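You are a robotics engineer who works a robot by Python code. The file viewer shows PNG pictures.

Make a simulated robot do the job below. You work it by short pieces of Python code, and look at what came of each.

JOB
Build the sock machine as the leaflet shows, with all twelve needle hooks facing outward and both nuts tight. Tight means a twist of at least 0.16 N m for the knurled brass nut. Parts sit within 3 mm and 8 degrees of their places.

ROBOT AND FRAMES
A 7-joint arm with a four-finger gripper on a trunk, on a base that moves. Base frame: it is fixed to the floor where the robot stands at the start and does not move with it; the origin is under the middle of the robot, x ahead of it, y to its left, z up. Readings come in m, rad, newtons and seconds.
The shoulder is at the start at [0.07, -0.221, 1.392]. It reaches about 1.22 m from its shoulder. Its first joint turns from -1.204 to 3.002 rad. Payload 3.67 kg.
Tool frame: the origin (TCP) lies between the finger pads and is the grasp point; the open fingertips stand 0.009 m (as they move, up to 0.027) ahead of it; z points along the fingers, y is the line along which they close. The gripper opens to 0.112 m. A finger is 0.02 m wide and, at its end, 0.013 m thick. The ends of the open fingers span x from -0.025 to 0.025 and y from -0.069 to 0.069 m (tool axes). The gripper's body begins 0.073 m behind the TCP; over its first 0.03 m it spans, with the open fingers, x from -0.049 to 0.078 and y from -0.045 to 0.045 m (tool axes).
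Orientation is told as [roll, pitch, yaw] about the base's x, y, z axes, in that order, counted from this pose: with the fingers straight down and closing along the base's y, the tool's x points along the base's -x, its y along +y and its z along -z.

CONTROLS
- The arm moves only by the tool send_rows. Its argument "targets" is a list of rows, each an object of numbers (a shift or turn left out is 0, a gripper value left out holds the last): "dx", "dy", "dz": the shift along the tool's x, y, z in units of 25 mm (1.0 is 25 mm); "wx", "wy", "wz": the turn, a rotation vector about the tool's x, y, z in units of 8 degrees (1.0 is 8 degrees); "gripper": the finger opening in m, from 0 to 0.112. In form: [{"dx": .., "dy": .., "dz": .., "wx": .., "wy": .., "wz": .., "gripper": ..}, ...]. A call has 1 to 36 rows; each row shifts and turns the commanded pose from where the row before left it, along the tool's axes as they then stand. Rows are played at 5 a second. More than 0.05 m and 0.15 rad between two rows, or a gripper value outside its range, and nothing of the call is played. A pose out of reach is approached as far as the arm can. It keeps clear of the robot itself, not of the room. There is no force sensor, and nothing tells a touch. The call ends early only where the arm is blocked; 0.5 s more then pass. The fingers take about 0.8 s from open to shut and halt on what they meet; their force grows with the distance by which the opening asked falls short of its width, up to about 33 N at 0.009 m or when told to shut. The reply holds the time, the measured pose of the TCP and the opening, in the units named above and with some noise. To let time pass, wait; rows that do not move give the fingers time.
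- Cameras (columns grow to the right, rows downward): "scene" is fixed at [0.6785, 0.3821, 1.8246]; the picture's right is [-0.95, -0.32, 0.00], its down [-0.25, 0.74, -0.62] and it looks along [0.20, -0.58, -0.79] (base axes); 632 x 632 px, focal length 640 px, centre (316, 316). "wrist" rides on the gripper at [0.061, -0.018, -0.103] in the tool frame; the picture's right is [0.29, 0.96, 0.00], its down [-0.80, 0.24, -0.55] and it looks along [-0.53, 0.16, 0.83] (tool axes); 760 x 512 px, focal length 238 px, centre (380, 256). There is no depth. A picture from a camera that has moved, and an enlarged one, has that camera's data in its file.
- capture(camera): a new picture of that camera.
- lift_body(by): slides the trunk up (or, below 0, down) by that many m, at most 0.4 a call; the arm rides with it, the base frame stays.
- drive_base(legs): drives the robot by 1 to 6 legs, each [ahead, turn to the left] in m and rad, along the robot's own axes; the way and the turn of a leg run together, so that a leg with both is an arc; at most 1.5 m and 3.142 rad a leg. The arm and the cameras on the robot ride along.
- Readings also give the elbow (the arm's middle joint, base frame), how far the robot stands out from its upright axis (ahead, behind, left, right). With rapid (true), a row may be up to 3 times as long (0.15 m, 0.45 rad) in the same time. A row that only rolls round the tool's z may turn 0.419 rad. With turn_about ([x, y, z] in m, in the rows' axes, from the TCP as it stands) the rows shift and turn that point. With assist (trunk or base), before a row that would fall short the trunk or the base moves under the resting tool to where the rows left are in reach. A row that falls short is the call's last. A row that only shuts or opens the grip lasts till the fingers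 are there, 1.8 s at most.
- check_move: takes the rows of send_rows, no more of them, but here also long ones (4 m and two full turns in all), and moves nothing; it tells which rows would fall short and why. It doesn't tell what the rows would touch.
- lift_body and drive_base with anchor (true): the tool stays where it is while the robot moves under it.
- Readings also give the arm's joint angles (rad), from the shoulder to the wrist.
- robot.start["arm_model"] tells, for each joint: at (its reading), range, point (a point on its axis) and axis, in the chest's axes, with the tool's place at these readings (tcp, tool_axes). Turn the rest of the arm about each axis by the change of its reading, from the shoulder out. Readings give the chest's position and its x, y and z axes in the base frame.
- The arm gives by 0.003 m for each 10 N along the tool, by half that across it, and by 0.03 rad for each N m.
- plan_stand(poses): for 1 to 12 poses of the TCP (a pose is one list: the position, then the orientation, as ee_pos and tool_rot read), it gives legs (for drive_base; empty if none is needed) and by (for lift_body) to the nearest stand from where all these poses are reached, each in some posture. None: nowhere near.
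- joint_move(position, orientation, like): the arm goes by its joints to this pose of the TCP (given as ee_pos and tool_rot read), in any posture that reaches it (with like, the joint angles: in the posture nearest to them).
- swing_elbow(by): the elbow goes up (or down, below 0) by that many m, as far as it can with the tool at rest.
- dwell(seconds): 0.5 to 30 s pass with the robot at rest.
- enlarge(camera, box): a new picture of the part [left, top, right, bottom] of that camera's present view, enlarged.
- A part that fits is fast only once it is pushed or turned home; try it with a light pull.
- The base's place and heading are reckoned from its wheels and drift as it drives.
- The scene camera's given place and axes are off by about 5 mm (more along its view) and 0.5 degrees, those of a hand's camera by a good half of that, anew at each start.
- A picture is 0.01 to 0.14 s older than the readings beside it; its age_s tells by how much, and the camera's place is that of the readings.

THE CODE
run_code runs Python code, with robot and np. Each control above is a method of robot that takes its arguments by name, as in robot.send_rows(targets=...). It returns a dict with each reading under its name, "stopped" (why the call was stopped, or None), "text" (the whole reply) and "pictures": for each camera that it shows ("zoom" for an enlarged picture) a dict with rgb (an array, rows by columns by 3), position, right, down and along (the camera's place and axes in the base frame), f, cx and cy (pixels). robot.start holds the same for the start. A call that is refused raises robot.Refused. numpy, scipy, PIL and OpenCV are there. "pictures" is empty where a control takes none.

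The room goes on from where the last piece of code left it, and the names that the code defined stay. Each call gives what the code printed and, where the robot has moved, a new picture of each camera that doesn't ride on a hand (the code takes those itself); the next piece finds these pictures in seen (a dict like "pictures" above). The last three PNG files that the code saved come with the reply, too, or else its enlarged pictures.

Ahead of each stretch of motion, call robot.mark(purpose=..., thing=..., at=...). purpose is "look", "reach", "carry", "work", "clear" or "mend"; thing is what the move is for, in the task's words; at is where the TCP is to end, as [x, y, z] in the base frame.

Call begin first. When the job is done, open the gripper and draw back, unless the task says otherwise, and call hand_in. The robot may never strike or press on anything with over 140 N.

Request:
begin()

```text
The code runs in /workdir/runs/start0.
time_s: 0.0
ee_pos: [0.4195, -0.6465, 1.1726]
tool_rot: [0.0, 0.0, 0.0]
finger_gap: 0.1119
joint angles: [2.606, 0.293, -0.869, 2.128, 0.497, -0.503, -1.326]
elbow: [0.341, -0.3966, 1.799]
trunk travel left (down, up): [-0.84, 0.0]
robot x, y, heading: [0.003, -0.0007, 0.002]
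stands out: [0.476, 0.28, 0.3, 0.725]
chest position: [-0.0002, -0.0012, 1.3914]
chest axes: [[1.0, 0.0, -0.0001], [0.0, 1.0, 0.0005], [0.0001, -0.0005, 1.0]]
at 0 s; pictures: scene
```

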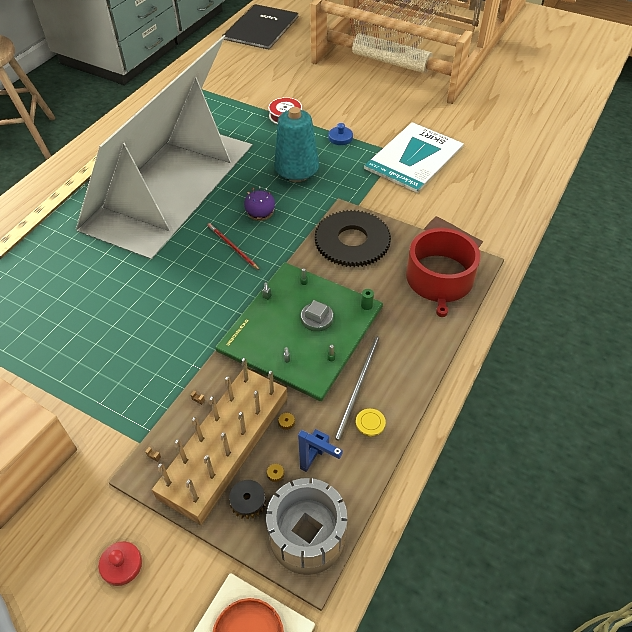

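```python
import json
from PIL import Image
s=robot.start
print(s.keys())
print(s['text'])
print(s['arm_model'])
for k,v in s['pictures'].items():
    print(k,{a:b for a,b in v.items() if a!='rgb'})
r=robot.capture(camera='wrist')
print(r.keys())
print({a:b for a,b in r['pictures']['wrist'].items() if a!='rgb'})
Image.fromarray(r['pictures']['wrist']['rgb']).save('w0.png')
```

```text
dict_keys(['stopped', 'text', 'time_s', 'ee_pos', 'tool_rot', 'finger_gap', 'joint angles', 'elbow', 'trunk travel left (down, up)', 'robot x, y, heading', 'stands out', 'chest position', 'chest axes', 'pictures', 'arm_model'])
time_s: 0.0
ee_pos: [0.4195, -0.6465, 1.1726]
tool_rot: [0.0, 0.0, 0.0]
finger_gap: 0.1119
joint angles: [2.606, 0.293, -0.869, 2.128, 0.497, -0.503, -1.326]
elbow: [0.341, -0.3966, 1.799]
trunk travel left (down, up): [-0.84, 0.0]
robot x, y, heading: [0.003, -0.0007, 0.002]
stands out: [0.476, 0.28, 0.3, 0.725]
chest position: [-0.0002, -0.0012, 1.3914]
chest axes: [[1.0, 0.0, -0.0001], [0.0, 1.0, 0.0005], [0.0001, -0.0005, 1.0]]
{'at': [2.6049, 0.29391, -0.86882, 2.12825, 0.49742, -0.50196, -1.32715], 'range': [[-1.15192, 2.96706], [-0.40143, 2.56563], [-2.56563, 2.56563], [0.03491, 2.51327], [-2.86234, 2.86234], [-2.00713, 2.00713], [-3.00197, 3.00197]], 'point': [[0.0698, -0.1354, 0.0002], [0.0698, -0.2207, 0.0002], [0.1461, -0.2659, 0.1286], [0.3403, -0.3979, 0.4091], [0.3819, -0.4928, 0.2899], [0.4198, -0.6454, 0.0039], [0.4199, -0.6454, -0.0511]], 'axis': [[0.0, -1.0, 0.0005], [0.8595, -0.0003, -0.5111], [0.4892, -0.2893, 0.8228], [0.752, 0.6178, -0.2298], [0.1162, -0.4674, -0.8763], [-0.9704, -0.2413, 0.0], [0.0001, -0.0006, -1.0]], 'slides': [False, False, False, False, False, False, False], 'tcp': [0.4199, -0.6455, -0.2176], 'tool_axes': [[-1.0, -0.0001,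 -0.0001], [-0.0001, 1.0, -0.0006], [0.0001, -0.0006, -1.0]]}
scene {'position': array([0.6785, 0.3821, 1.8246]), 'right': array([-0.9462, -0.3236,  0.    ]), 'down': array([-0.2548,  0.7448, -0.6167]), 'along': array([ 0.1996, -0.5835, -0.7872]), 'f': 640.5, 'cx': 316.0, 'cy': 316.0, 'age_s': 0.03}
wrist {'position': array([ 0.359 , -0.6647,  1.2762]), 'right': array([-2.878e-01,  9.577e-01,  9.000e-04]), 'down': array([0.7973, 0.2391, 0.5542]), 'along': array([ 0.5306,  0.1602, -0.8324]), 'f': 237.5, 'cx': 380.0, 'cy': 256.0, 'age_s': 0.052}
dict_keys(['stopped', 'text', 'taken', 'pictures'])
{'position': array([ 0.359 , -0.6647,  1.2762]), 'right': array([-2.878e-01,  9.577e-01,  9.000e-04]), 'down': array([0.7973, 0.2391, 0.5542]), 'along': array([ 0.5306,  0.1602, -0.8324]), 'f': 237.5, 'cx': 380.0, 'cy': 256.0, 'age_s': 0.052}
at 0 s; pictures: w0.png
```

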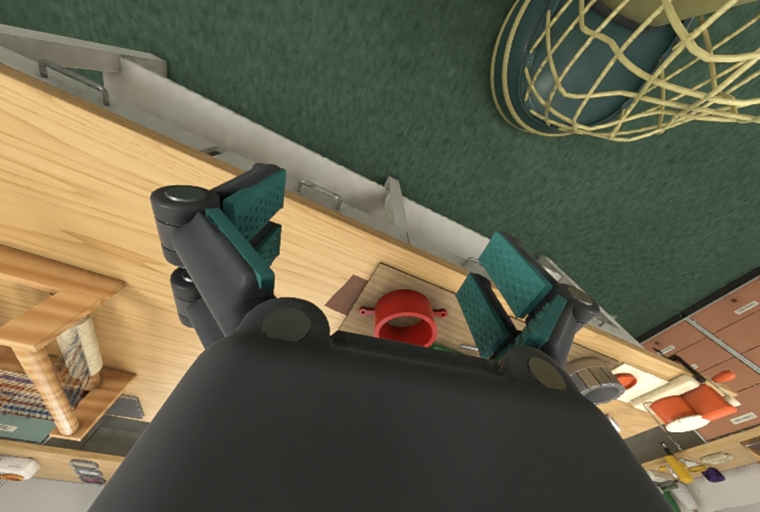

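```python
def zoom(cam,box,name):
    r=robot.enlarge(camera=cam,box=box)
    p=r['pictures']['zoom']
    Image.fromarray(p['rgb']).save(name)
    return p
z1=zoom('scene',[200,240,400,440],'z1.png')
z2=zoom('scene',[130,340,330,540],'z2.png')
z3=zoom('scene',[210,390,410,590],'z3.png')
print(z1['rgb'].shape,{a:b for a,b in z1.items() if a!='rgb'})
```

```text
(632, 632, 3) {'position': array([0.6785, 0.3821, 1.8246]), 'right': array([-0.9462, -0.3236,  0.    ]), 'down': array([-0.2548,  0.7448, -0.6167]), 'along': array([ 0.1996, -0.5835, -0.7872]), 'f': 2024.1, 'cx': 366.6, 'cy': 240.2, 'age_s': 0.03}
at 0 s; pictures: z1.png, z2.png, z3.png
```

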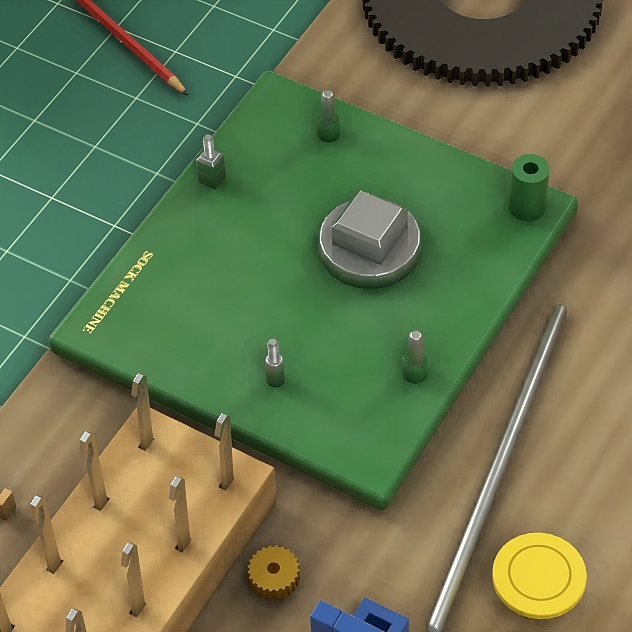

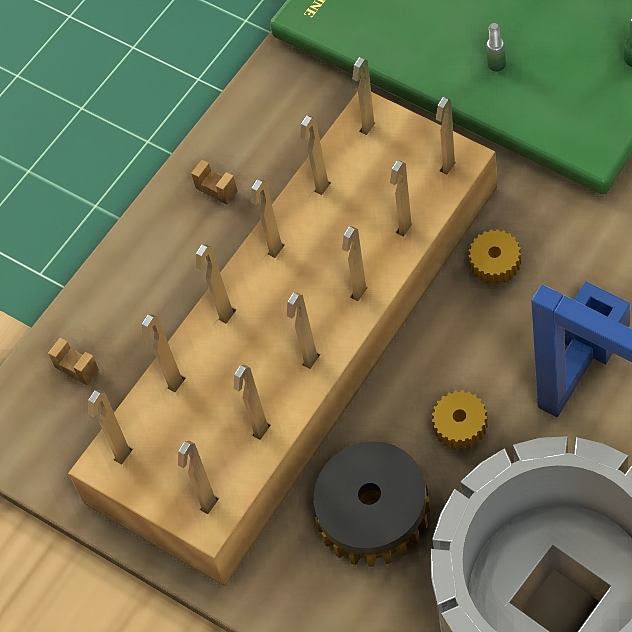

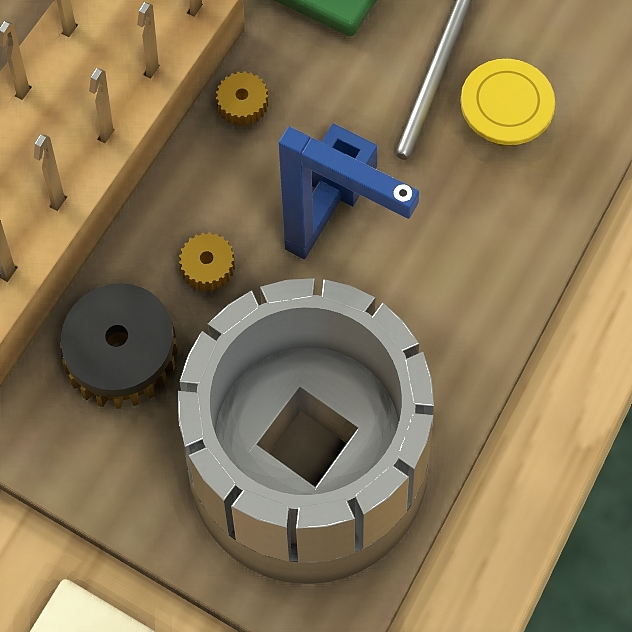

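```python
z4=zoom('scene',[300,180,510,390],'z1.png')
z5=zoom('scene',[60,30,300,270],'z2.png')
z6=zoom('scene',[0,380,252,632],'z3.png')
```

```text
at 0 s; pictures: z1.png, z2.png, z3.png
```

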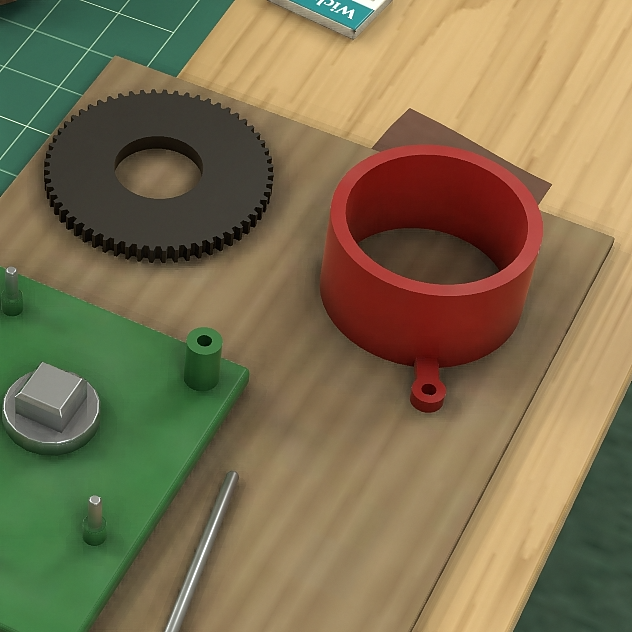

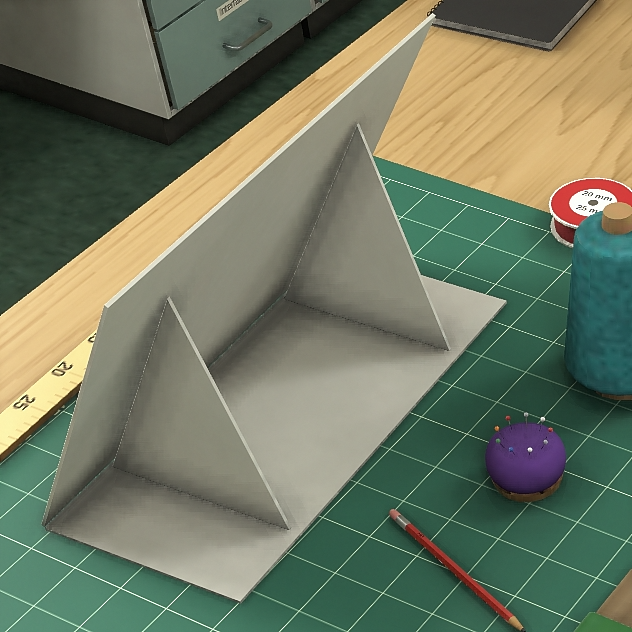

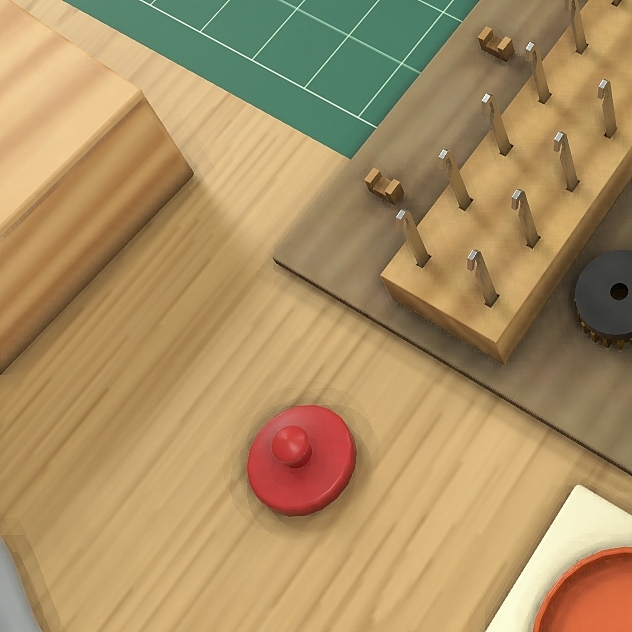

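```python
from scipy.spatial.transform import Rotation as Rot
import cv2
def ray(p,u,v):
    d=np.array(p['along'])+np.array(p['right'])*(u-p['cx'])/p['f']+np.array(p['down'])*(v-p['cy'])/p['f']
    return np.array(p['position']),d/np.linalg.norm(d)
def onz(p,u,v,z):
    o,d=ray(p,u,v); return o+d*(z-o[2])/d[2]
def proj(p,X):
    X=np.asarray(X,float)-np.array(p['position'])
    w=X@np.array(p['along'])
    return np.stack([p['cx']+p['f']*(X@np.array(p['right']))/w,p['cy']+p['f']*(X@np.array(p['down']))/w],-1)
def tri(obs):
    A=np.zeros((3,3));b=np.zeros(3)
    rs=[ray(*o) for o in obs]
    for o,d in rs:
        M=np.eye(3)-np.outer(d,d);A+=M;b+=M@o
    X=np.linalg.solve(A,b)
    return X,[round(float(np.linalg.norm(np.cross(X-o,d))),4) for o,d in rs]
np.set_printoptions(precision=4,suppress=True,linewidth=150)
S0=robot.start['pictures']['scene'];W0=r['pictures']['wrist']
zw=zoom('wrist',[320,240,480,360],'z1.png')
print(zw['rgb'].shape)
print(tri([(z4,428,389),(W0,444,313)]))
print(tri([(z4,613,238),(W0,381,263)]))
```

```text
(512, 760, 3)
(array([ 0.7028, -0.4038,  0.8946]), [0.0068, 0.0068])
(array([ 0.6143, -0.5796,  0.8861]), [0.0085, 0.0085])
at 0 s; pictures: z1.png
```

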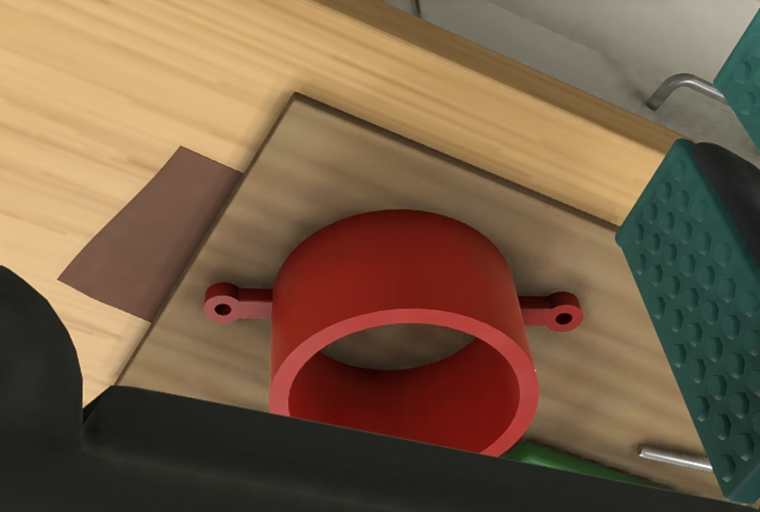

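```python
zt=0.89
for n,(u,v) in dict(b1=(503,259),b2=(337,198),b3=(109,483),b4=(321,608),pl1=(284,263),pl2=(383,304),pl3=(322,400),pl4=(217,350),hub=(317,316),gear=(352,238),red=(441,272),cyl=(305,535),pin=(247,500),nut1=(286,421),nut2=(275,472),yel=(370,423),rod1=(377,338),rod2=(337,438),cr1=(152,456),cr2=(197,399),st1=(77,231),st2=(151,258),st3=(252,144),cone=(297,170),edgeA=(632,28),edgeB=(368,632),farA=(0,230),farB=(250,5),loom=(452,100),loom2=(315,62)).items():
    print(n,onz(S0,u,v,zt))
# stand top
for z in (1.0,1.05,1.1,1.15):
    print(z,onz(S0,100,146,z),onz(S0,224,37,z))
```

```text
b1 [ 0.6096 -0.5677  0.89  ]
b2 [ 0.9775 -0.6326  0.89  ]
b3 [1.1113 0.1014 0.89  ]
b4 [0.745  0.1665 0.89  ]
pl1 [ 1.0187 -0.4164  0.89  ]
pl2 [ 0.8055 -0.3786  0.89  ]
pl3 [ 0.8479 -0.1442  0.89  ]
pl4 [ 1.0573 -0.1809  0.89  ]
hub [ 0.9137 -0.3113  0.89  ]
gear [ 0.9114 -0.5266  0.89  ]
red [ 0.7192 -0.4935  0.89  ]
cyl [0.799  0.0794 0.89  ]
pin [0.8998 0.0578 0.89  ]
nut1 [ 0.8912 -0.0874  0.89  ]
nut2 [0.876  0.0019 0.89  ]
yel [ 0.7596 -0.1285  0.89  ]
rod1 [ 0.795  -0.2986  0.89  ]
rod2 [ 0.8025 -0.0851  0.89  ]
cr1 [1.07   0.0396 0.89  ]
cr2 [ 1.0475 -0.078   0.89  ]
st1 [ 1.4556 -0.362   0.89  ]
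st2 [ 1.2745 -0.3432  0.89  ]
st3 [ 1.2236 -0.7473  0.89  ]
cone [ 1.0915 -0.6928  0.89  ]
edgeA [ 0.3987 -1.5939  0.89  ]
edgeB [0.676  0.1746 0.89  ]
farA [ 1.6081 -0.313   0.89  ]
farB [ 1.4848 -1.365   0.89  ]
loom [ 0.815  -1.0755  0.89  ]
loom2 [ 1.1989 -1.1307  0.89  ]
1.0 [ 1.4539 -0.5067  1.    ] [ 1.3885 -0.9877  1.    ]
1.05 [ 1.4069 -0.4528  1.05  ] [ 1.3455 -0.9047  1.05  ]
1.1 [ 1.3599 -0.3989  1.1   ] [ 1.3024 -0.8216  1.1   ]
1.15 [ 1.3129 -0.345   1.15  ] [ 1.2593 -0.7386  1.15  ]
at 0 s; pictures: none, as the robot has not moved
```

```python
R0=np.array([[-1,0,0],[0,1,0],[0,0,-1.]])
def rpy2R(rpy): return Rot.from_euler('xyz',rpy).as_matrix()@R0
def R2rpy(R): return Rot.from_matrix(R@R0.T).as_euler('xyz')
zw=zoom('wrist',[380,0,760,256],'z1.png')
zw2=zoom('wrist',[100,50,480,306],'z2.png')
def Rzx(z,x):
    z=np.array(z,float);z/=np.linalg.norm(z);x=np.array(x,float);x-=z*(x@z);x/=np.linalg.norm(x)
    return np.stack([x,np.cross(z,x),z],1)
camoff=np.array([0.061,-0.018,-0.103])
for cp in ([1.47,-0.5,1.3],[1.45,-0.4,1.3],[1.42,-0.4,1.3]):
  for tilt in (30,40):
    a=np.radians(tilt)
    R=Rzx([np.sin(a),-0.15*np.sin(a),-np.cos(a)],[1,0,0])
    tcp=np.array(cp)-R@camoff
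    o=robot.plan_stand(poses=[list(tcp)+list(R2rpy(R))])
    print(cp,tilt,tcp,R2rpy(R),o['text'])
```

```text
[1.47, -0.5, 1.3] 30 [ 1.4685 -0.5283  1.1823] [ 0.0996  0.5198 -3.092 ] legs: [[0.0, -0.166], [0.4562, 0.0], [0.0, 0.428]]
by: 0.0
[1.47, -0.5, 1.3] 40 [ 1.489  -0.5326  1.185 ] [ 0.1623  0.6878 -3.038 ] legs: [[0.0, -0.166], [0.4562, 0.0], [0.0, 0.428]]
by: 0.0
[1.45, -0.4, 1.3] 30 [ 1.4485 -0.4283  1.1823] [ 0.0996  0.5198 -3.092 ] legs: [[0.45, 0.0], [0.0, 0.262]]
by: 0.0
[1.45, -0.4, 1.3] 40 [ 1.469  -0.4326  1.185 ] [ 0.1623  0.6878 -3.038 ] legs: [[0.0, -0.166], [0.4562, 0.0], [0.0, 0.166]]
by: 0.0
[1.42, -0.4, 1.3] 30 [ 1.4185 -0.4283  1.1823] [ 0.0996  0.5198 -3.092 ] legs: [[0.0, -0.166], [0.4562, 0.0], [0.0, 0.166]]
by: 0.0
[1.42, -0.4, 1.3] 40 [ 1.439  -0.4326  1.185 ] [ 0.1623  0.6878 -3.038 ] legs: [[0.45, 0.0]]
by: 0.0
at 0 s; pictures: scene, z1.png, z2.png
```

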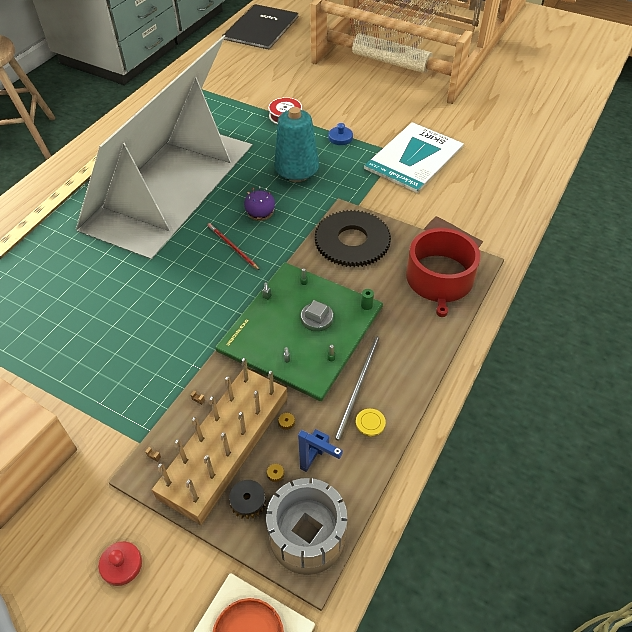

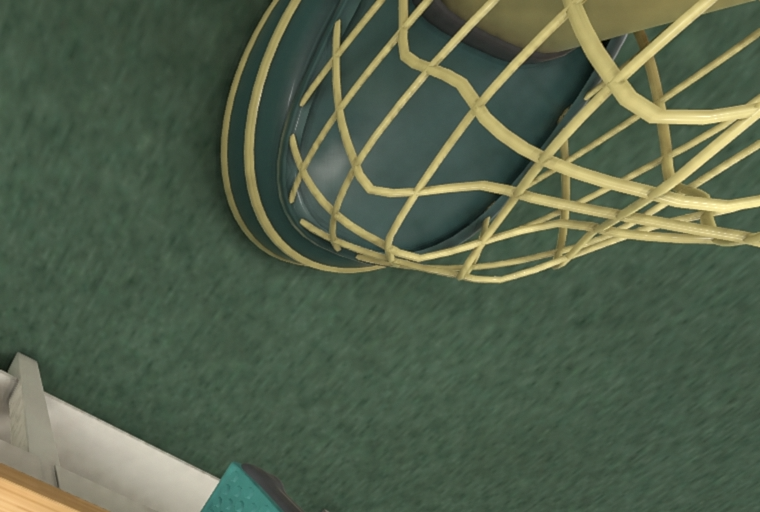

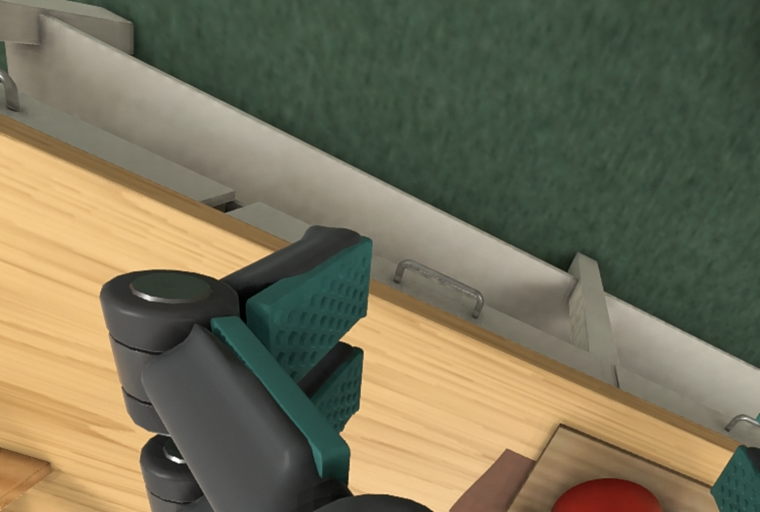

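```python
import pickle,os,time
T0={}
for nm,(u,v) in dict(hub=(317,316),stA=(285,285),sock=(368,298),stB=(310,355),gear=(352,238),red=(442,275),rack1=(245,390),rack2=(205,440),rack3=(180,485),nuts=(281,446),carr=(322,448),cyl=(306,524),pin=(247,497),yel=(360,415),rod=(365,370),cr=(175,425),plL=(245,345)).items():
    T0[nm]=robot.enlarge(camera='scene',box=[u-53,v-53,u+53,v+53])['pictures']['zoom']
def state(o):
    return np.array(o['ee_pos']),rpy2R(o['tool_rot'])
robot.mark(purpose='reach',thing='sock machine parts and leaflet',at=[0.76,-0.646,1.173])
o=robot.drive_base(legs=[[0.34,0.0]])
print(o['text'])
last=o
```

```text
time_s: 2.9
ee_pos: [0.7704, -0.6438, 1.1739]
tool_rot: [0.002, 0.0, 0.0]
finger_gap: 0.1119
joint angles: [2.606, 0.293, -0.869, 2.128, 0.497, -0.503, -1.326]
elbow: [0.6888, -0.3948, 1.8025]
trunk travel left (down, up): [-0.84, 0.0]
robot x, y, heading: [0.3487, 0.003, 0.001]
stands out: [0.476, 0.28, 0.3, 0.725]
chest position: [0.3505, 0.002, 1.3913]
chest axes: [[1.0, -0.0008, 0.0003], [0.0008, 1.0, 0.0005], [-0.0003, -0.0005, 1.0]]
at 3 s; pictures: scene, 033_zoom.png, 034_zoom.png, 035_zoom.png
```

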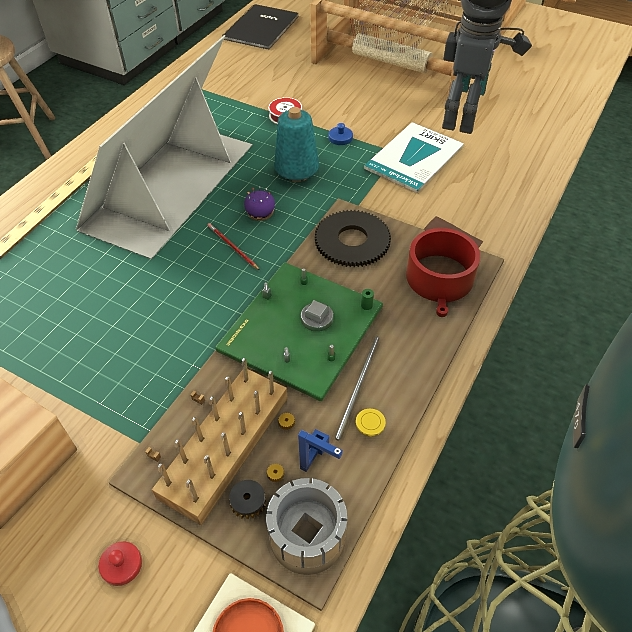

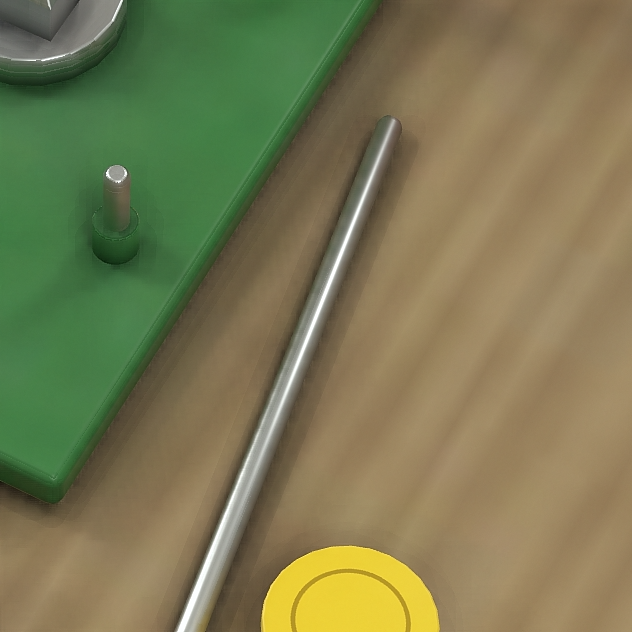

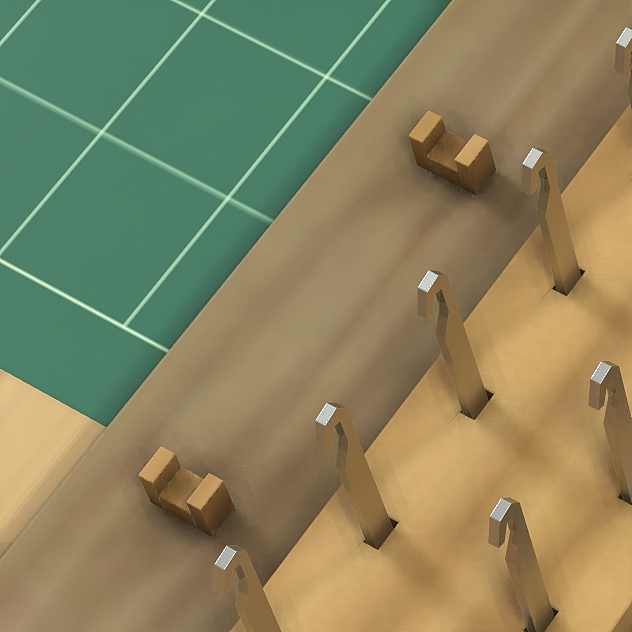

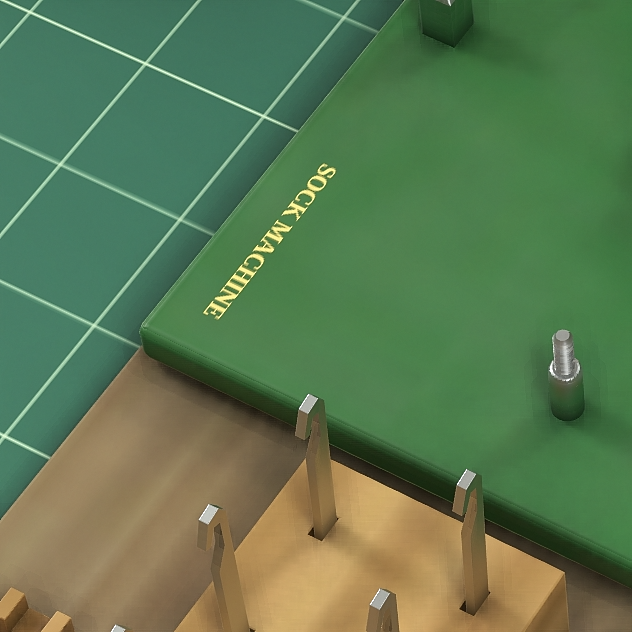

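```python
from scipy.spatial.transform import Slerp
AM=robot.start['arm_model']
q0=np.array(AM['at']);AX=np.array(AM['axis']);AX/=np.linalg.norm(AX,axis=1)[:,None];PT=np.array(AM['point']);RNG=np.array(AM['range'])
def fk(q,chest=None):
    R=np.eye(3);t=np.zeros(3);pts=[]
    for i in range(7):
        pts.append(R@PT[i]+t)
        Ri=Rot.from_rotvec(AX[i]*(q[i]-q0[i])).as_matrix()
        t=t+R@(PT[i]-Ri@PT[i]);R=R@Ri
    p=R@np.array(AM['tcp'])+t;Rt=R@np.array(AM['tool_axes']).T
    if chest is not None:
        cp,cR=chest
        return cp+cR@p,cR@Rt,[cp+cR@x for x in pts]
    return p,Rt,pts
def chest_of(o): return np.array(o['chest position']),np.array(o['chest axes']).T
print(fk(last['joint angles'],chest_of(last))[:2])
CP,CR=state(last)   # commanded pose as I track it
CG=0.112
def mkrows(poses,p0=None,R0_=None):
    p=CP.copy() if p0 is None else p0;R=CR.copy() if R0_ is None else R0_;rows=[]
    for P,Q,g in poses:
        d=R.T@(P-p)/0.025;w=Rot.from_matrix(R.T@Q).as_rotvec()/np.radians(8)
        row=dict(dx=float(d[0]),dy=float(d[1]),dz=float(d[2]),wx=float(w[0]),wy=float(w[1]),wz=float(w[2]))
        if g is not None: row['gripper']=float(g)
        rows.append(row);p=P;R=Q
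    return rows
def plan(wps,v=0.04,w=0.13,blend=0.03,g=None,gspan=(0,1),ease=True,start=None):
    # wps: list of (p,R); returns row poses along a corner-rounded path
    p0,Q0=(CP,CR) if start is None else start
    P=[np.array(p0)]+[np.array(a[0],float) for a in wps];Q=[Q0]+[a[1] for a in wps]
    L=[max(np.linalg.norm(P[i+1]-P[i])/v,Rot.from_matrix(Q[i].T@Q[i+1]).magnitude()/w,1e-4) for i in range(len(wps))]
    s=np.concatenate([[0],np.cumsum(L)]);T=s[-1]
    sl=Slerp(s,Rot.from_matrix(np.array(Q)));Pa=np.array(P)
    lin=lambda t:np.array([np.interp(t,s,Pa[:,k]) for k in range(3)])
    def pos(t):
        for i in range(1,len(P)-1):
            l0=np.linalg.norm(P[i]-P[i-1]);l1=np.linalg.norm(P[i+1]-P[i])
            if l0<1e-6 or l1<1e-6: continue
            b=min(blend,l0/2,l1/2);a0=s[i]-L[i-1]*b/l0;a1=s[i]+L[i]*b/l1
            if b>0 and a0<t<a1:
                u=(t-a0)/(a1-a0);return (1-u)**2*lin(a0)+2*u*(1-u)*P[i]+u*u*lin(a1)
        return lin(t)
    if ease and T>1:
        n=int(np.ceil(T+1.0));wt=np.ones(n);wt[0]=0.55;wt[-1]=0.45
    else:
        n=int(np.ceil(T));wt=np.ones(n)
    ts=np.cumsum(wt)/wt.sum()*T;out=[]
    for k,t in enumerate(ts):
        t=min(t,T);gg=None
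        if g is not None and (k+1)/n>=gspan[0]: gg=g
        out.append((pos(t),sl(t).as_matrix(),gg))
    return out
LOG=[]
def play(poses,show=True,**kw):
    global CP,CR,CG,last
    for i in range(0,len(poses),36):
        ch=poses[i:i+36]
        o=robot.send_rows(targets=mkrows(ch),**kw);last=o
        CP,CR=ch[-1][0].copy(),ch[-1][1].copy()
        for a in ch:
            if a[2] is not None: CG=a[2]
        p,R=state(o);LOG.append((CP.copy(),CR.copy(),o['ee_pos'],o['tool_rot'],o['joint angles']))
        if o['stopped']:
            print('STOPPED',o['stopped']);print(o['text']);CP,CR=p,R;return o
    if show: rep()
    return o
def rep():
    p,R=state(last)
    print('t',last['time_s'],'p',p,'err mm',(p-CP)*1000,'rot err deg',np.degrees(Rot.from_matrix(R@CR.T).as_rotvec()),'gap',last['finger_gap'],'q',last['joint angles'],'trunk',last['trunk travel left (down, up)'])
def chk(poses):
    for i in range(0,1):
        ps=poses if len(poses)<=36 else [poses[int(k)] for k in np.linspace(0,len(poses)-1,36)]
        print(len(poses),robot.check_move(targets=mkrows(ps))['text'])
def Ryaw(deg): return rpy2R([0,0,np.radians(deg)])
def cap(name=None,cam='wrist'):
    p=robot.capture(camera=cam)['pictures'][cam]
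    if name: Image.fromarray(p['rgb']).save(name)
    return p
W1=cap('w1.png')
a=np.radians(32)
RL=Rzx([np.sin(a),-0.2*np.sin(a),-np.cos(a)],[1,0,0])
PL=np.array([1.48,-0.45,1.34])-RL@camoff
print(PL,R2rpy(RL))
for sg in (1,-1):
    chk(plan([([0.95,-0.5,1.2],Ryaw(sg*70)),([1.2,-0.47,1.25],Ryaw(sg*140)),(PL,RL)]))
```

```text
(array([ 0.7703, -0.6437,  1.1743]), array([[-1.    ,  0.0011,  0.0012],
       [ 0.0011,  1.    , -0.0002],
       [-0.0012, -0.0002, -1.    ]]))
[ 1.4824 -0.4827  1.2235] [ 0.146   0.5502 -3.0649]
27 would fall short: row 27 (row 27: joint 7 at its end (1 is at the shoulder); short by 0.008 m and 0.017 rad; another posture of the arm reaches the last pose; with assist the robot looks for a place from which the rows are in reach)
27 every row is in reach
at 3 s; pictures: scene, w1.png
```

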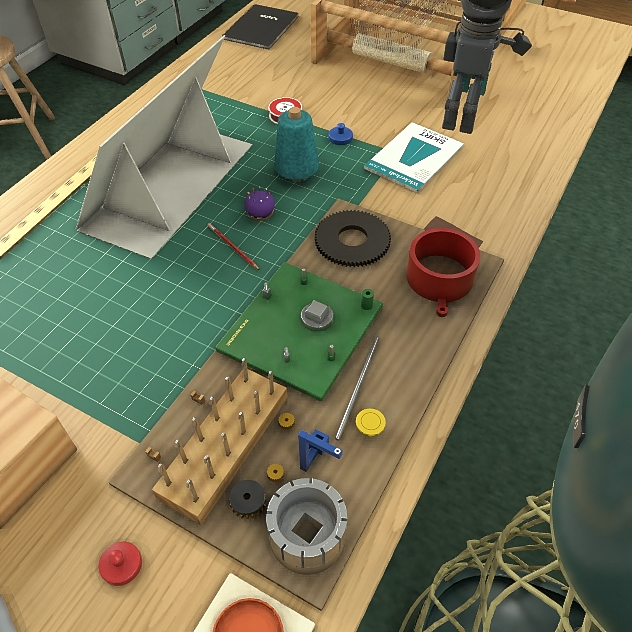

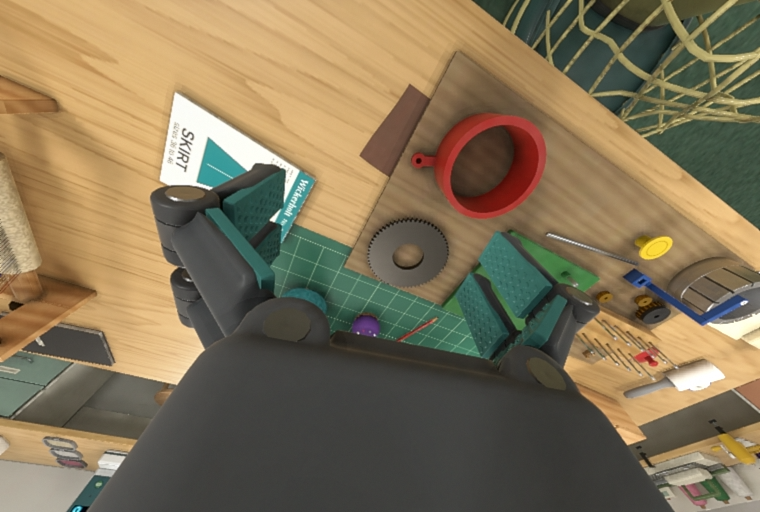

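```python
CRIGHT=np.array([0.2878,0.9577,0.0]);CDOWN=np.array([-0.7973,0.2396,-0.554]);CALONG=np.array([-0.5306,0.1594,0.8325])
pW,RW=state(last)
print(RW.T@W1['right'],RW.T@W1['down'],RW.T@W1['along'],RW.T@(W1['position']-pW))
def wcam(p,R): return dict(position=p+R@camoff,right=R@CRIGHT,down=R@CDOWN,along=R@CALONG,f=237.5,cx=380.,cy=256.)
mask=np.zeros((512,760),np.uint8)
cv2.fillPoly(mask,[np.array([(85,512),(200,350),(170,290),(148,195),(180,180),(215,183),(257,160),(288,168),(284,250),(278,295),(325,305),(333,330),(470,352),(455,295),(478,250),(497,228),(560,280),(600,298),(570,365),(680,512)])],1)
from scipy.ndimage import distance_transform_edt as edt
free=np.pad(1-mask,1);DM=(edt(free)-edt(1-free))[1:-1,1:-1]
B0=np.array([1.4556,-0.362,0.89]);eL=np.array([-0.125,-0.992,0])*0.407;eU=np.array([1.3129,-0.345,1.15])-B0
G=np.array([B0+eL*a+eU*b for a in np.linspace(0,1,9) for b in np.linspace(0,1,7)])
nL=np.cross(eL,eU);nL/=np.linalg.norm(nL);nL*=np.sign(nL[0])
SH=np.array([0.42,-0.219,1.391])
rng=np.random.default_rng(0);best=[]
def score(x):
    R=rpy2R(x[3:]);p=x[:3];c=wcam(p,R)
    wr=p-R[:,2]*0.2215
    if np.linalg.norm(wr-SH)>0.975: return -9
    if (p-B0)@nL<0.11 or p[2]<1.08: return -9
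    if ((G-c['position'])@c['along']).min()<0.03: return -9
    uv=proj(c,G)
    m=np.minimum(np.minimum(uv[:,0],759-uv[:,0]),np.minimum(uv[:,1],511-uv[:,1]))
    ii=np.clip(uv.astype(int),0,[759,511]);m=np.minimum(m,DM[ii[:,1],ii[:,0]])
    pen=np.maximum(0,8-m).sum()*0.01
    J=np.stack([(proj(c,G+e/np.linalg.norm(e)*0.001)-uv) for e in (eL,eU)],-1)
    sv=np.linalg.svd(J,compute_uv=False)[:,1]
    return sv.min()+0.3*sv.mean()-pen
for y0 in (0,-45,-90,-135,-180,90):
    bx=None;bs=-99
    for k in range(6000):
        if k<1000: x=np.array([rng.uniform(1.3,1.55),rng.uniform(-0.7,-0.2),rng.uniform(1.1,1.4),rng.normal()*0.4,rng.normal()*0.4,np.radians(y0)+rng.uniform(-0.4,0.4)])
        else:
            x=bx+rng.normal(size=6)*np.array([.02,.02,.02,.08,.08,.08])*rng.uniform(0.1,1);x[5]=np.clip(x[5],np.radians(y0)-0.4,np.radians(y0)+0.4)
        s_=score(x)
        if s_>bs: bs,bx=s_,x
    print(y0,round(bs,3),bx,wcam(bx[:3],rpy2R(bx[3:]))['position']);best.append(bx)
```

```text
[0.2871 0.9579 0.0006] [-0.7973  0.2393 -0.5542] [-0.531   0.1586  0.8323] [ 0.062  -0.0186 -0.1022]
0 0.223 [ 1.3926 -0.4805  1.3569 -0.5367 -0.2486 -0.2285] [ 1.32   -0.4254  1.4367]
-45 0.234 [ 1.3769 -0.5513  1.3006 -0.0979 -0.2176 -0.3854] [ 1.2979 -0.5277  1.3892]
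-90 0.171 [ 1.3821 -0.4157  1.3381  0.1126 -0.2373 -1.8244] [ 1.3744 -0.3281  1.4213]
-135 0.294 [ 1.3485 -0.5494  1.2914  0.0389  0.0768 -2.7354] [ 1.3885 -0.5083  1.398 ]
-180 0.51 [ 1.3385 -0.3478  1.3309 -0.0504 -0.1579 -3.4616] [ 1.4152 -0.3597  1.4238]
90 0.394 [ 1.3903 -0.432   1.2469  0.0842  0.3073  1.9708] [ 1.4255 -0.447   1.3617]
at 3 s; pictures: none, as the robot has not moved
```

```python
xb=best[4];PL=xb[:3].copy();RL=rpy2R(xb[3:])
path=plan([([0.95,-0.5,1.21],Ryaw(60)),(PL,RL)],blend=0.08)
chk(path)
robot.mark(purpose='look',thing='leaflet',at=list(PL))
k=9
play(path[:k]);W2=cap('w2.png')
def tiles(boxes,cam='wrist'): return [robot.enlarge(camera=cam,box=list(map(int,b)))['pictures']['zoom'] for b in boxes]
print(state(last)[0],np.degrees(last['tool_rot']))
W2t=tiles([[280,0,470,128],[280,110,470,238],[280,210,470,338]])
play(path[k:]);W3=cap('w3.png')
```

```text
23 every row is in reach
t 5.6 p [ 0.9643 -0.4987  1.215 ] err mm [-1.123  -0.6375 -0.9081] rot err deg [ 0.2603  0.0719 -0.1659] gap 0.1119 q [2.595, 0.182, -0.457, 1.97, 0.169, -0.616, -1.716] trunk [-0.84, 0.0]
[ 0.9643 -0.4987  1.215 ] [ 0.3438 -0.4584 62.6816]
t 8.9 p [ 1.3366 -0.3478  1.3291] err mm [-1.8862 -0.0072 -1.8281] rot err deg [-0.1438  0.1768  0.1105] gap 0.1119 q [2.04, 0.22, 0.187, 0.644, -0.187, -1.553, -2.896] trunk [-0.84, 0.0]
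at 9 s; pictures: scene, w2.png, w3.png
```

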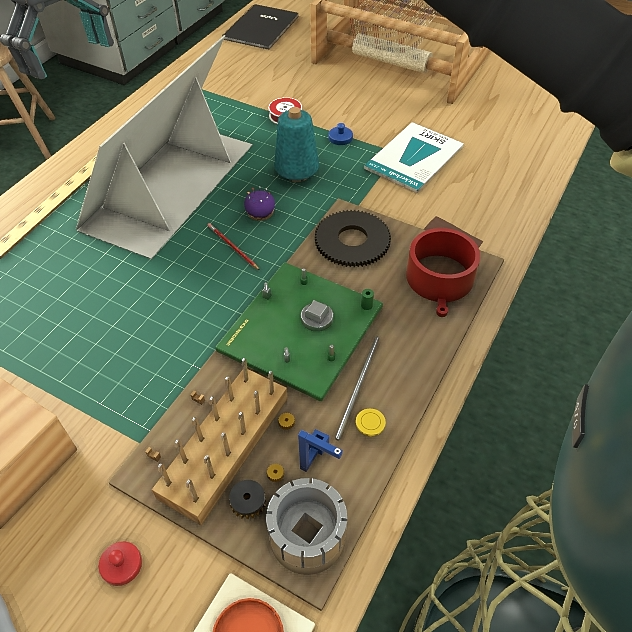

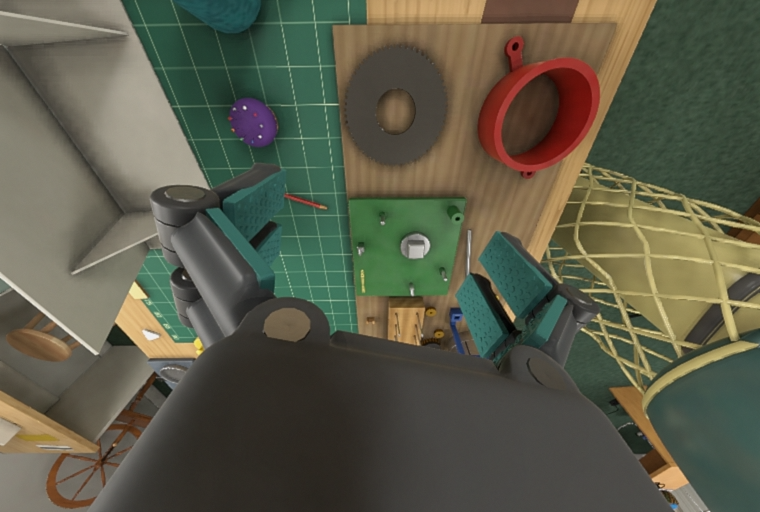

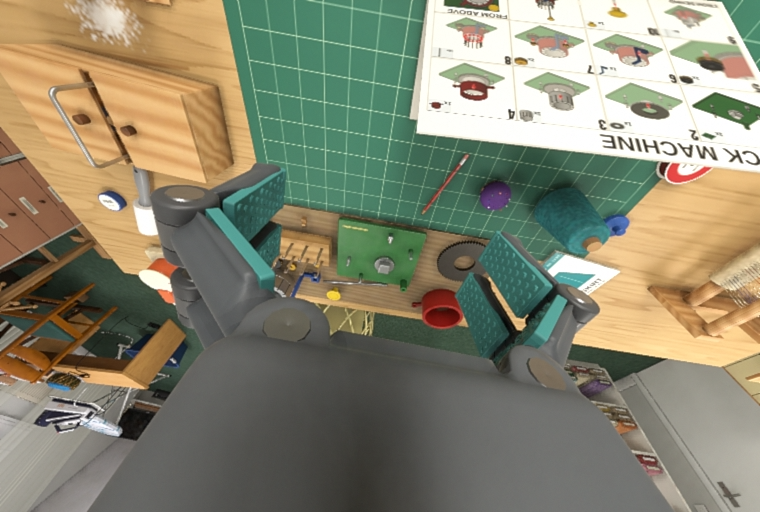

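```python
print(proj(W3,[B0,B0+eL,B0+eL+eU,B0+eU]))
def tilegrid(x0,y0,x1,y1,cam='wrist'):
    w,h=(126,85) if cam=='wrist' else (105,105)
    W,H=(760,512) if cam=='wrist' else (632,632)
    xs=np.linspace(x0,max(x0,x1-w),int(np.ceil((x1-x0-w)/(w-8)))+1) if x1-x0>w else [x0]
    ys=np.linspace(y0,max(y0,y1-h),int(np.ceil((y1-y0-h)/(h-8)))+1) if y1-y0>h else [y0]
    return tiles([[min(max(x,0),W-w),min(max(y,0),H-h),min(max(x,0),W-w)+w,min(max(y,0),H-h)+h] for x in xs for y in ys],cam)
def rectify(ps,O,ex,ey,nx,ny):
    a,b=np.meshgrid(np.arange(nx),np.arange(ny));X=O+a[...,None]*ex+b[...,None]*ey
    out=np.zeros((ny,nx,3),np.uint8);bestm=np.full((ny,nx),-1e9)
    for p in ps:
        uv=proj(p,X).astype(np.float32);H,W=p['rgb'].shape[:2]
        m=np.minimum(np.minimum(uv[...,0],W-uv[...,0]),np.minimum(uv[...,1],H-uv[...,1]))
        m=np.where(m>0,m+p['f'],-1e9)
        im=cv2.remap(p['rgb'],uv[...,0]-0.5,uv[...,1]-0.5,cv2.INTER_CUBIC,borderMode=cv2.BORDER_REPLICATE)
        sel=m>bestm;out[sel]=im[sel];bestm=np.maximum(bestm,m)
    return out
L1=tilegrid(410,0,760,175)
uL=eL/np.linalg.norm(eL);uU=eU/np.linalg.norm(eU)
im=rectify(L1,B0+eU+uL*0.46+uU*0.04,-uL*0.0003,-uU*0.0003,1650,1200)
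Image.fromarray(im).save('leaf.png')
```

```text
[[410.9482   9.8187]
 [672.552   41.5302]
 [748.0349 209.4669]
 [391.7655 165.1728]]
at 9 s; pictures: leaf.png
```

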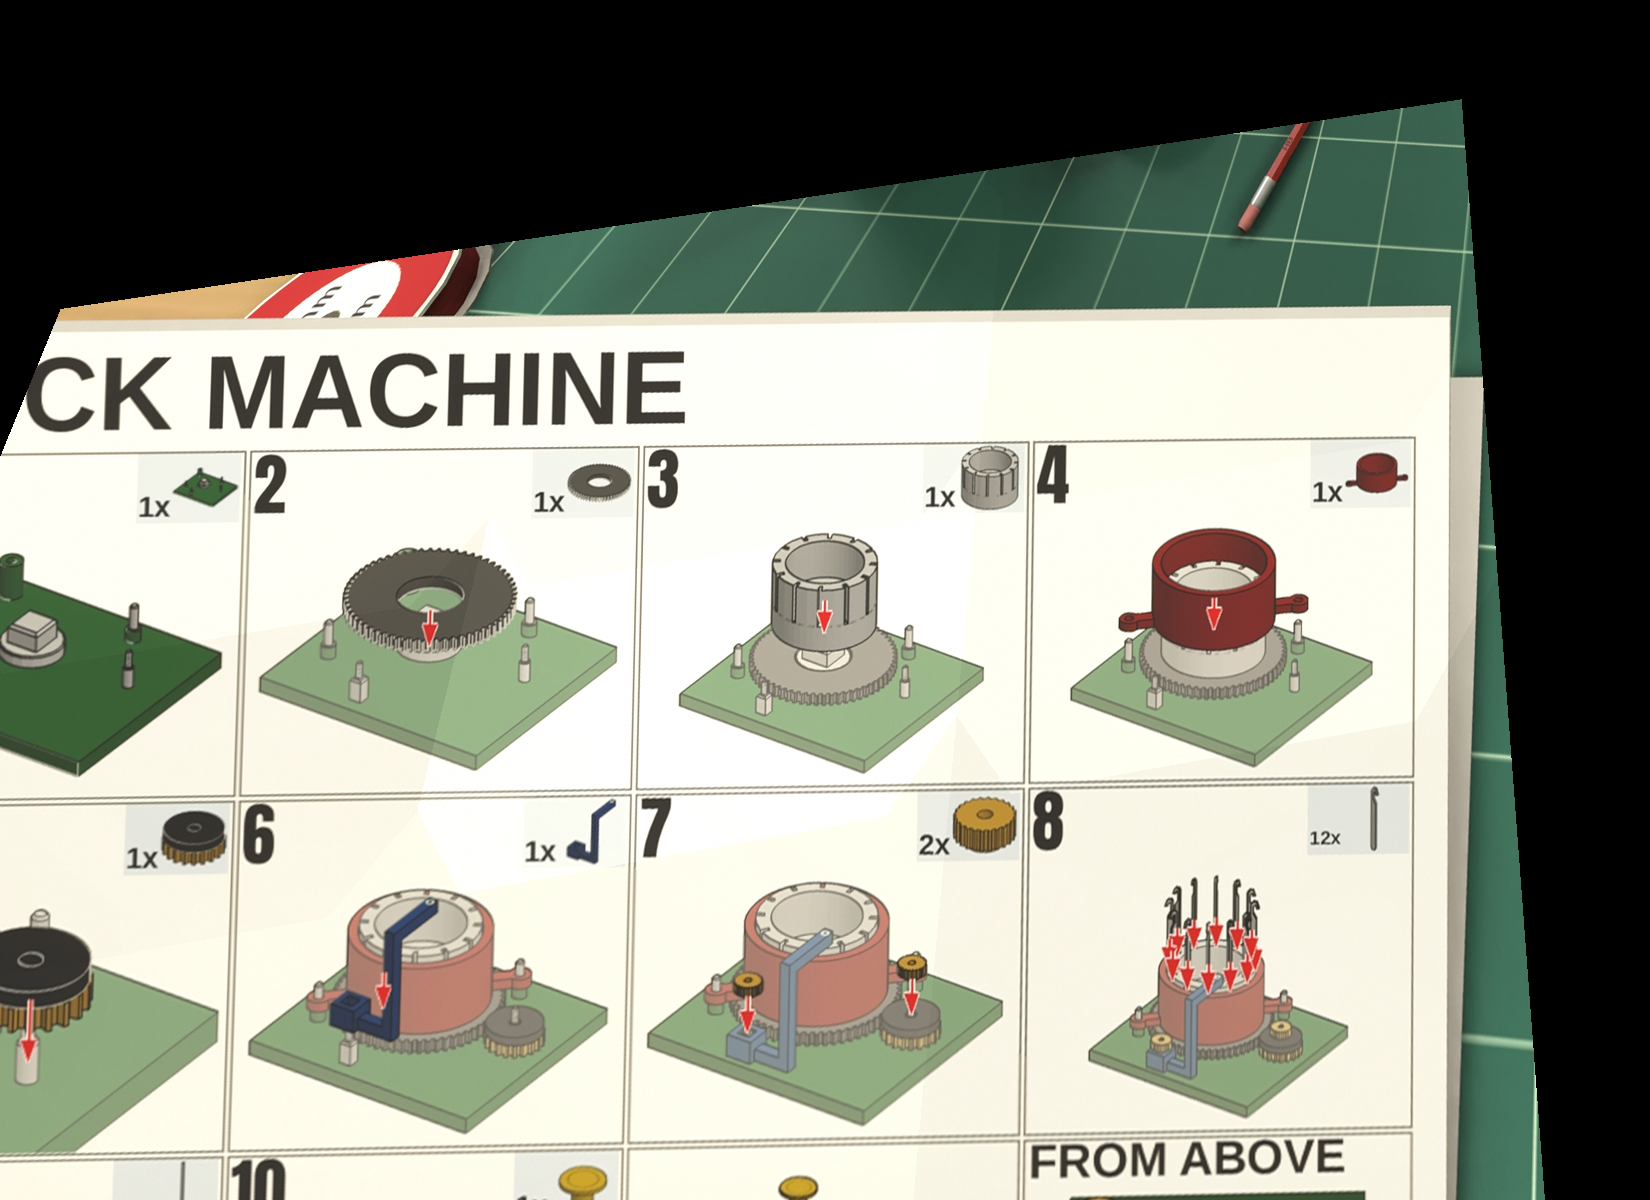

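```python
print('top corner',tri([(W3,416,132),(S0,100,146)]))
print('pencil tip',tri([(W3,422,213),(W2,328,208)]),tri([(W3,422,213),(S0,259,269)]),onz(S0,259,269,0.89))
print('plate c',tri([(W3,339,217),(W2,356,296)]),onz(S0,217,348,0.9))
print('plate c',tri([(W3,425,233),(W2,349,199)]),onz(S0,284,262,0.9))
print('board c',tri([(W1,457,51),(W2,615,23)]),onz(S0,503,259,0.89))
print('board c',tri([(W1,345,266),(W2,333,25)]),onz(S0,337,198,0.89))
print('ear',tri([(W1,418,160),(W2,515,46),(W0,362,311)]),tri([(W1,418,160),(W2,515,46)]))
print('gear',tri([(W1,408,256),(W2,396,111),(W3,465,262)]))
```

```text
top corner (array([ 1.3392, -0.3726,  1.1229]), [0.0017, 0.0017])
pencil tip (array([ 1.0866, -0.406 ,  0.8824]), [0.0037, 0.0037]) (array([ 1.0731, -0.4119,  0.8572]), [0.0005, 0.0005]) [ 1.0596 -0.3855  0.89  ]
plate c (array([ 1.0824, -0.191 ,  0.9041]), [0.0046, 0.0046]) [ 1.055  -0.1788  0.9   ]
plate c (array([ 1.0374, -0.4195,  0.8997]), [0.0011, 0.0011]) [ 1.016  -0.4104  0.9   ]
board c (array([ 0.6339, -0.5833,  0.8877]), [0.0008, 0.0008]) [ 0.6096 -0.5677  0.89  ]
board c (array([ 0.9988, -0.6487,  0.8891]), [0.0001, 0.0001]) [ 0.9775 -0.6326  0.89  ]
ear (array([ 0.7644, -0.5842,  0.8914]), [0.0033, 0.0027, 0.0027]) (array([ 0.766 , -0.5838,  0.8992]), [0.0014, 0.0014])
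gear (array([ 0.9342, -0.5406,  0.8984]), [0.002, 0.0029, 0.0046])
at 9 s; pictures: none, as the robot has not moved
```

```python
B0=np.array([1.485,-0.376,0.885]);eL=np.array([-0.125,-0.992,0])*0.44;eU=np.array([1.355,-0.368,1.125])-B0
G=np.array([B0+eL*a+eU*b for a in np.linspace(0,1,9) for b in np.linspace(-0.05,0.7,7)])
x0=np.concatenate([CP,R2rpy(CR)]);bx=x0.copy()
def sc2(x): return score(x)-0.5*np.linalg.norm(x[:3]-x0[:3])-0.1*np.linalg.norm(x[3:]-x0[3:])
bs=sc2(bx)
for k in range(8000):
    x=bx+rng.normal(size=6)*np.array([.02,.02,.02,.08,.08,.08])*rng.uniform(0.1,1);x[5]=min(x[5],x0[5]+0.05)
    s_=sc2(x)
    if s_>bs: bs,bx=s_,x
c=wcam(bx[:3],rpy2R(bx[3:]))
print(x0,bx,bs,score(bx),c['position'],proj(c,[B0,B0+eL,B0+eL+eU,B0+eU]))
path=plan([(bx[:3],rpy2R(bx[3:]))]);chk(path)
```

```text
[ 1.3385 -0.3478  1.3309 -0.0504 -0.1579  2.8216] [ 1.3552 -0.3506  1.3523 -0.0752 -0.0798  2.7724] 0.35759038204699545 0.3807676160232956 [ 1.4233 -0.366   1.4512] [[413.5586  33.6518]
 [680.9179  45.2774]
 [786.7859 170.7243]
 [410.4683 145.445 ]]
1 every row is in reach
at 9 s; pictures: scene
```

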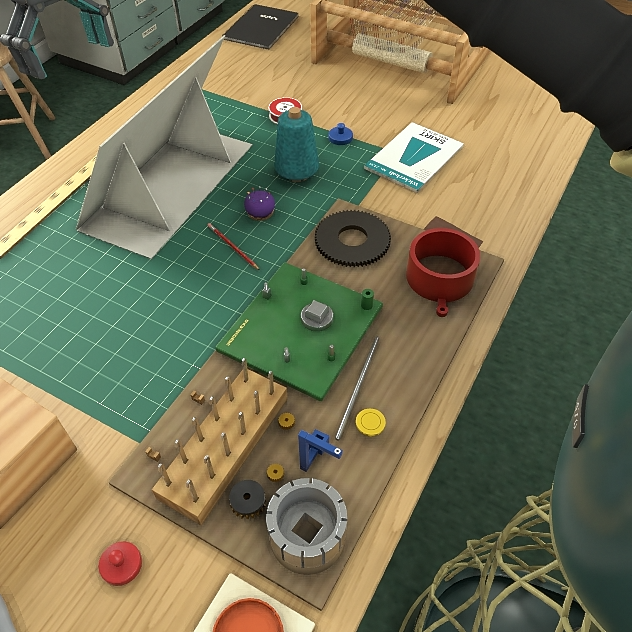

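```python
wr=CP-CR[:,2]*0.2215
Rn=rpy2R([-0.10,0.06,2.79]);Pn=wr+Rn[:,2]*0.2215+np.array([0.0,0,-0.01])
c=wcam(Pn,Rn);print(Pn,c['position'],proj(c,[B0,B0+eL,B0+eL+eU,B0+eU]))
path=plan([(Pn,Rn)]);chk(path)
robot.mark(purpose='look',thing='leaflet',at=list(Pn))
play(path);W4=cap('w4.png')
L2=tilegrid(390,20,760,235)
im=rectify(L2,B0+eU+uL*0.46+uU*0.02,-uL*0.0003,-uU*0.0003,1650,1150)
Image.fromarray(im).save('leaf.png')
```

```text
[ 1.388  -0.3531  1.3194] [ 1.4419 -0.3648  1.4272] [[406.9088  99.9561]
 [645.1964 118.6574]
 [763.4982 236.3391]
 [404.4681 202.8689]]
3 every row is in reach
t 9.9 p [ 1.3869 -0.3531  1.3188] err mm [-1.1104  0.0141 -0.5995] rot err deg [ 0.1329  0.1953 -0.1686] gap 0.1119 q [2.037, 0.223, 0.192, 0.656, -0.194, -1.309, -2.873] trunk [-0.84, 0.0]
at 10 s; pictures: scene, w4.png, leaf.png
```

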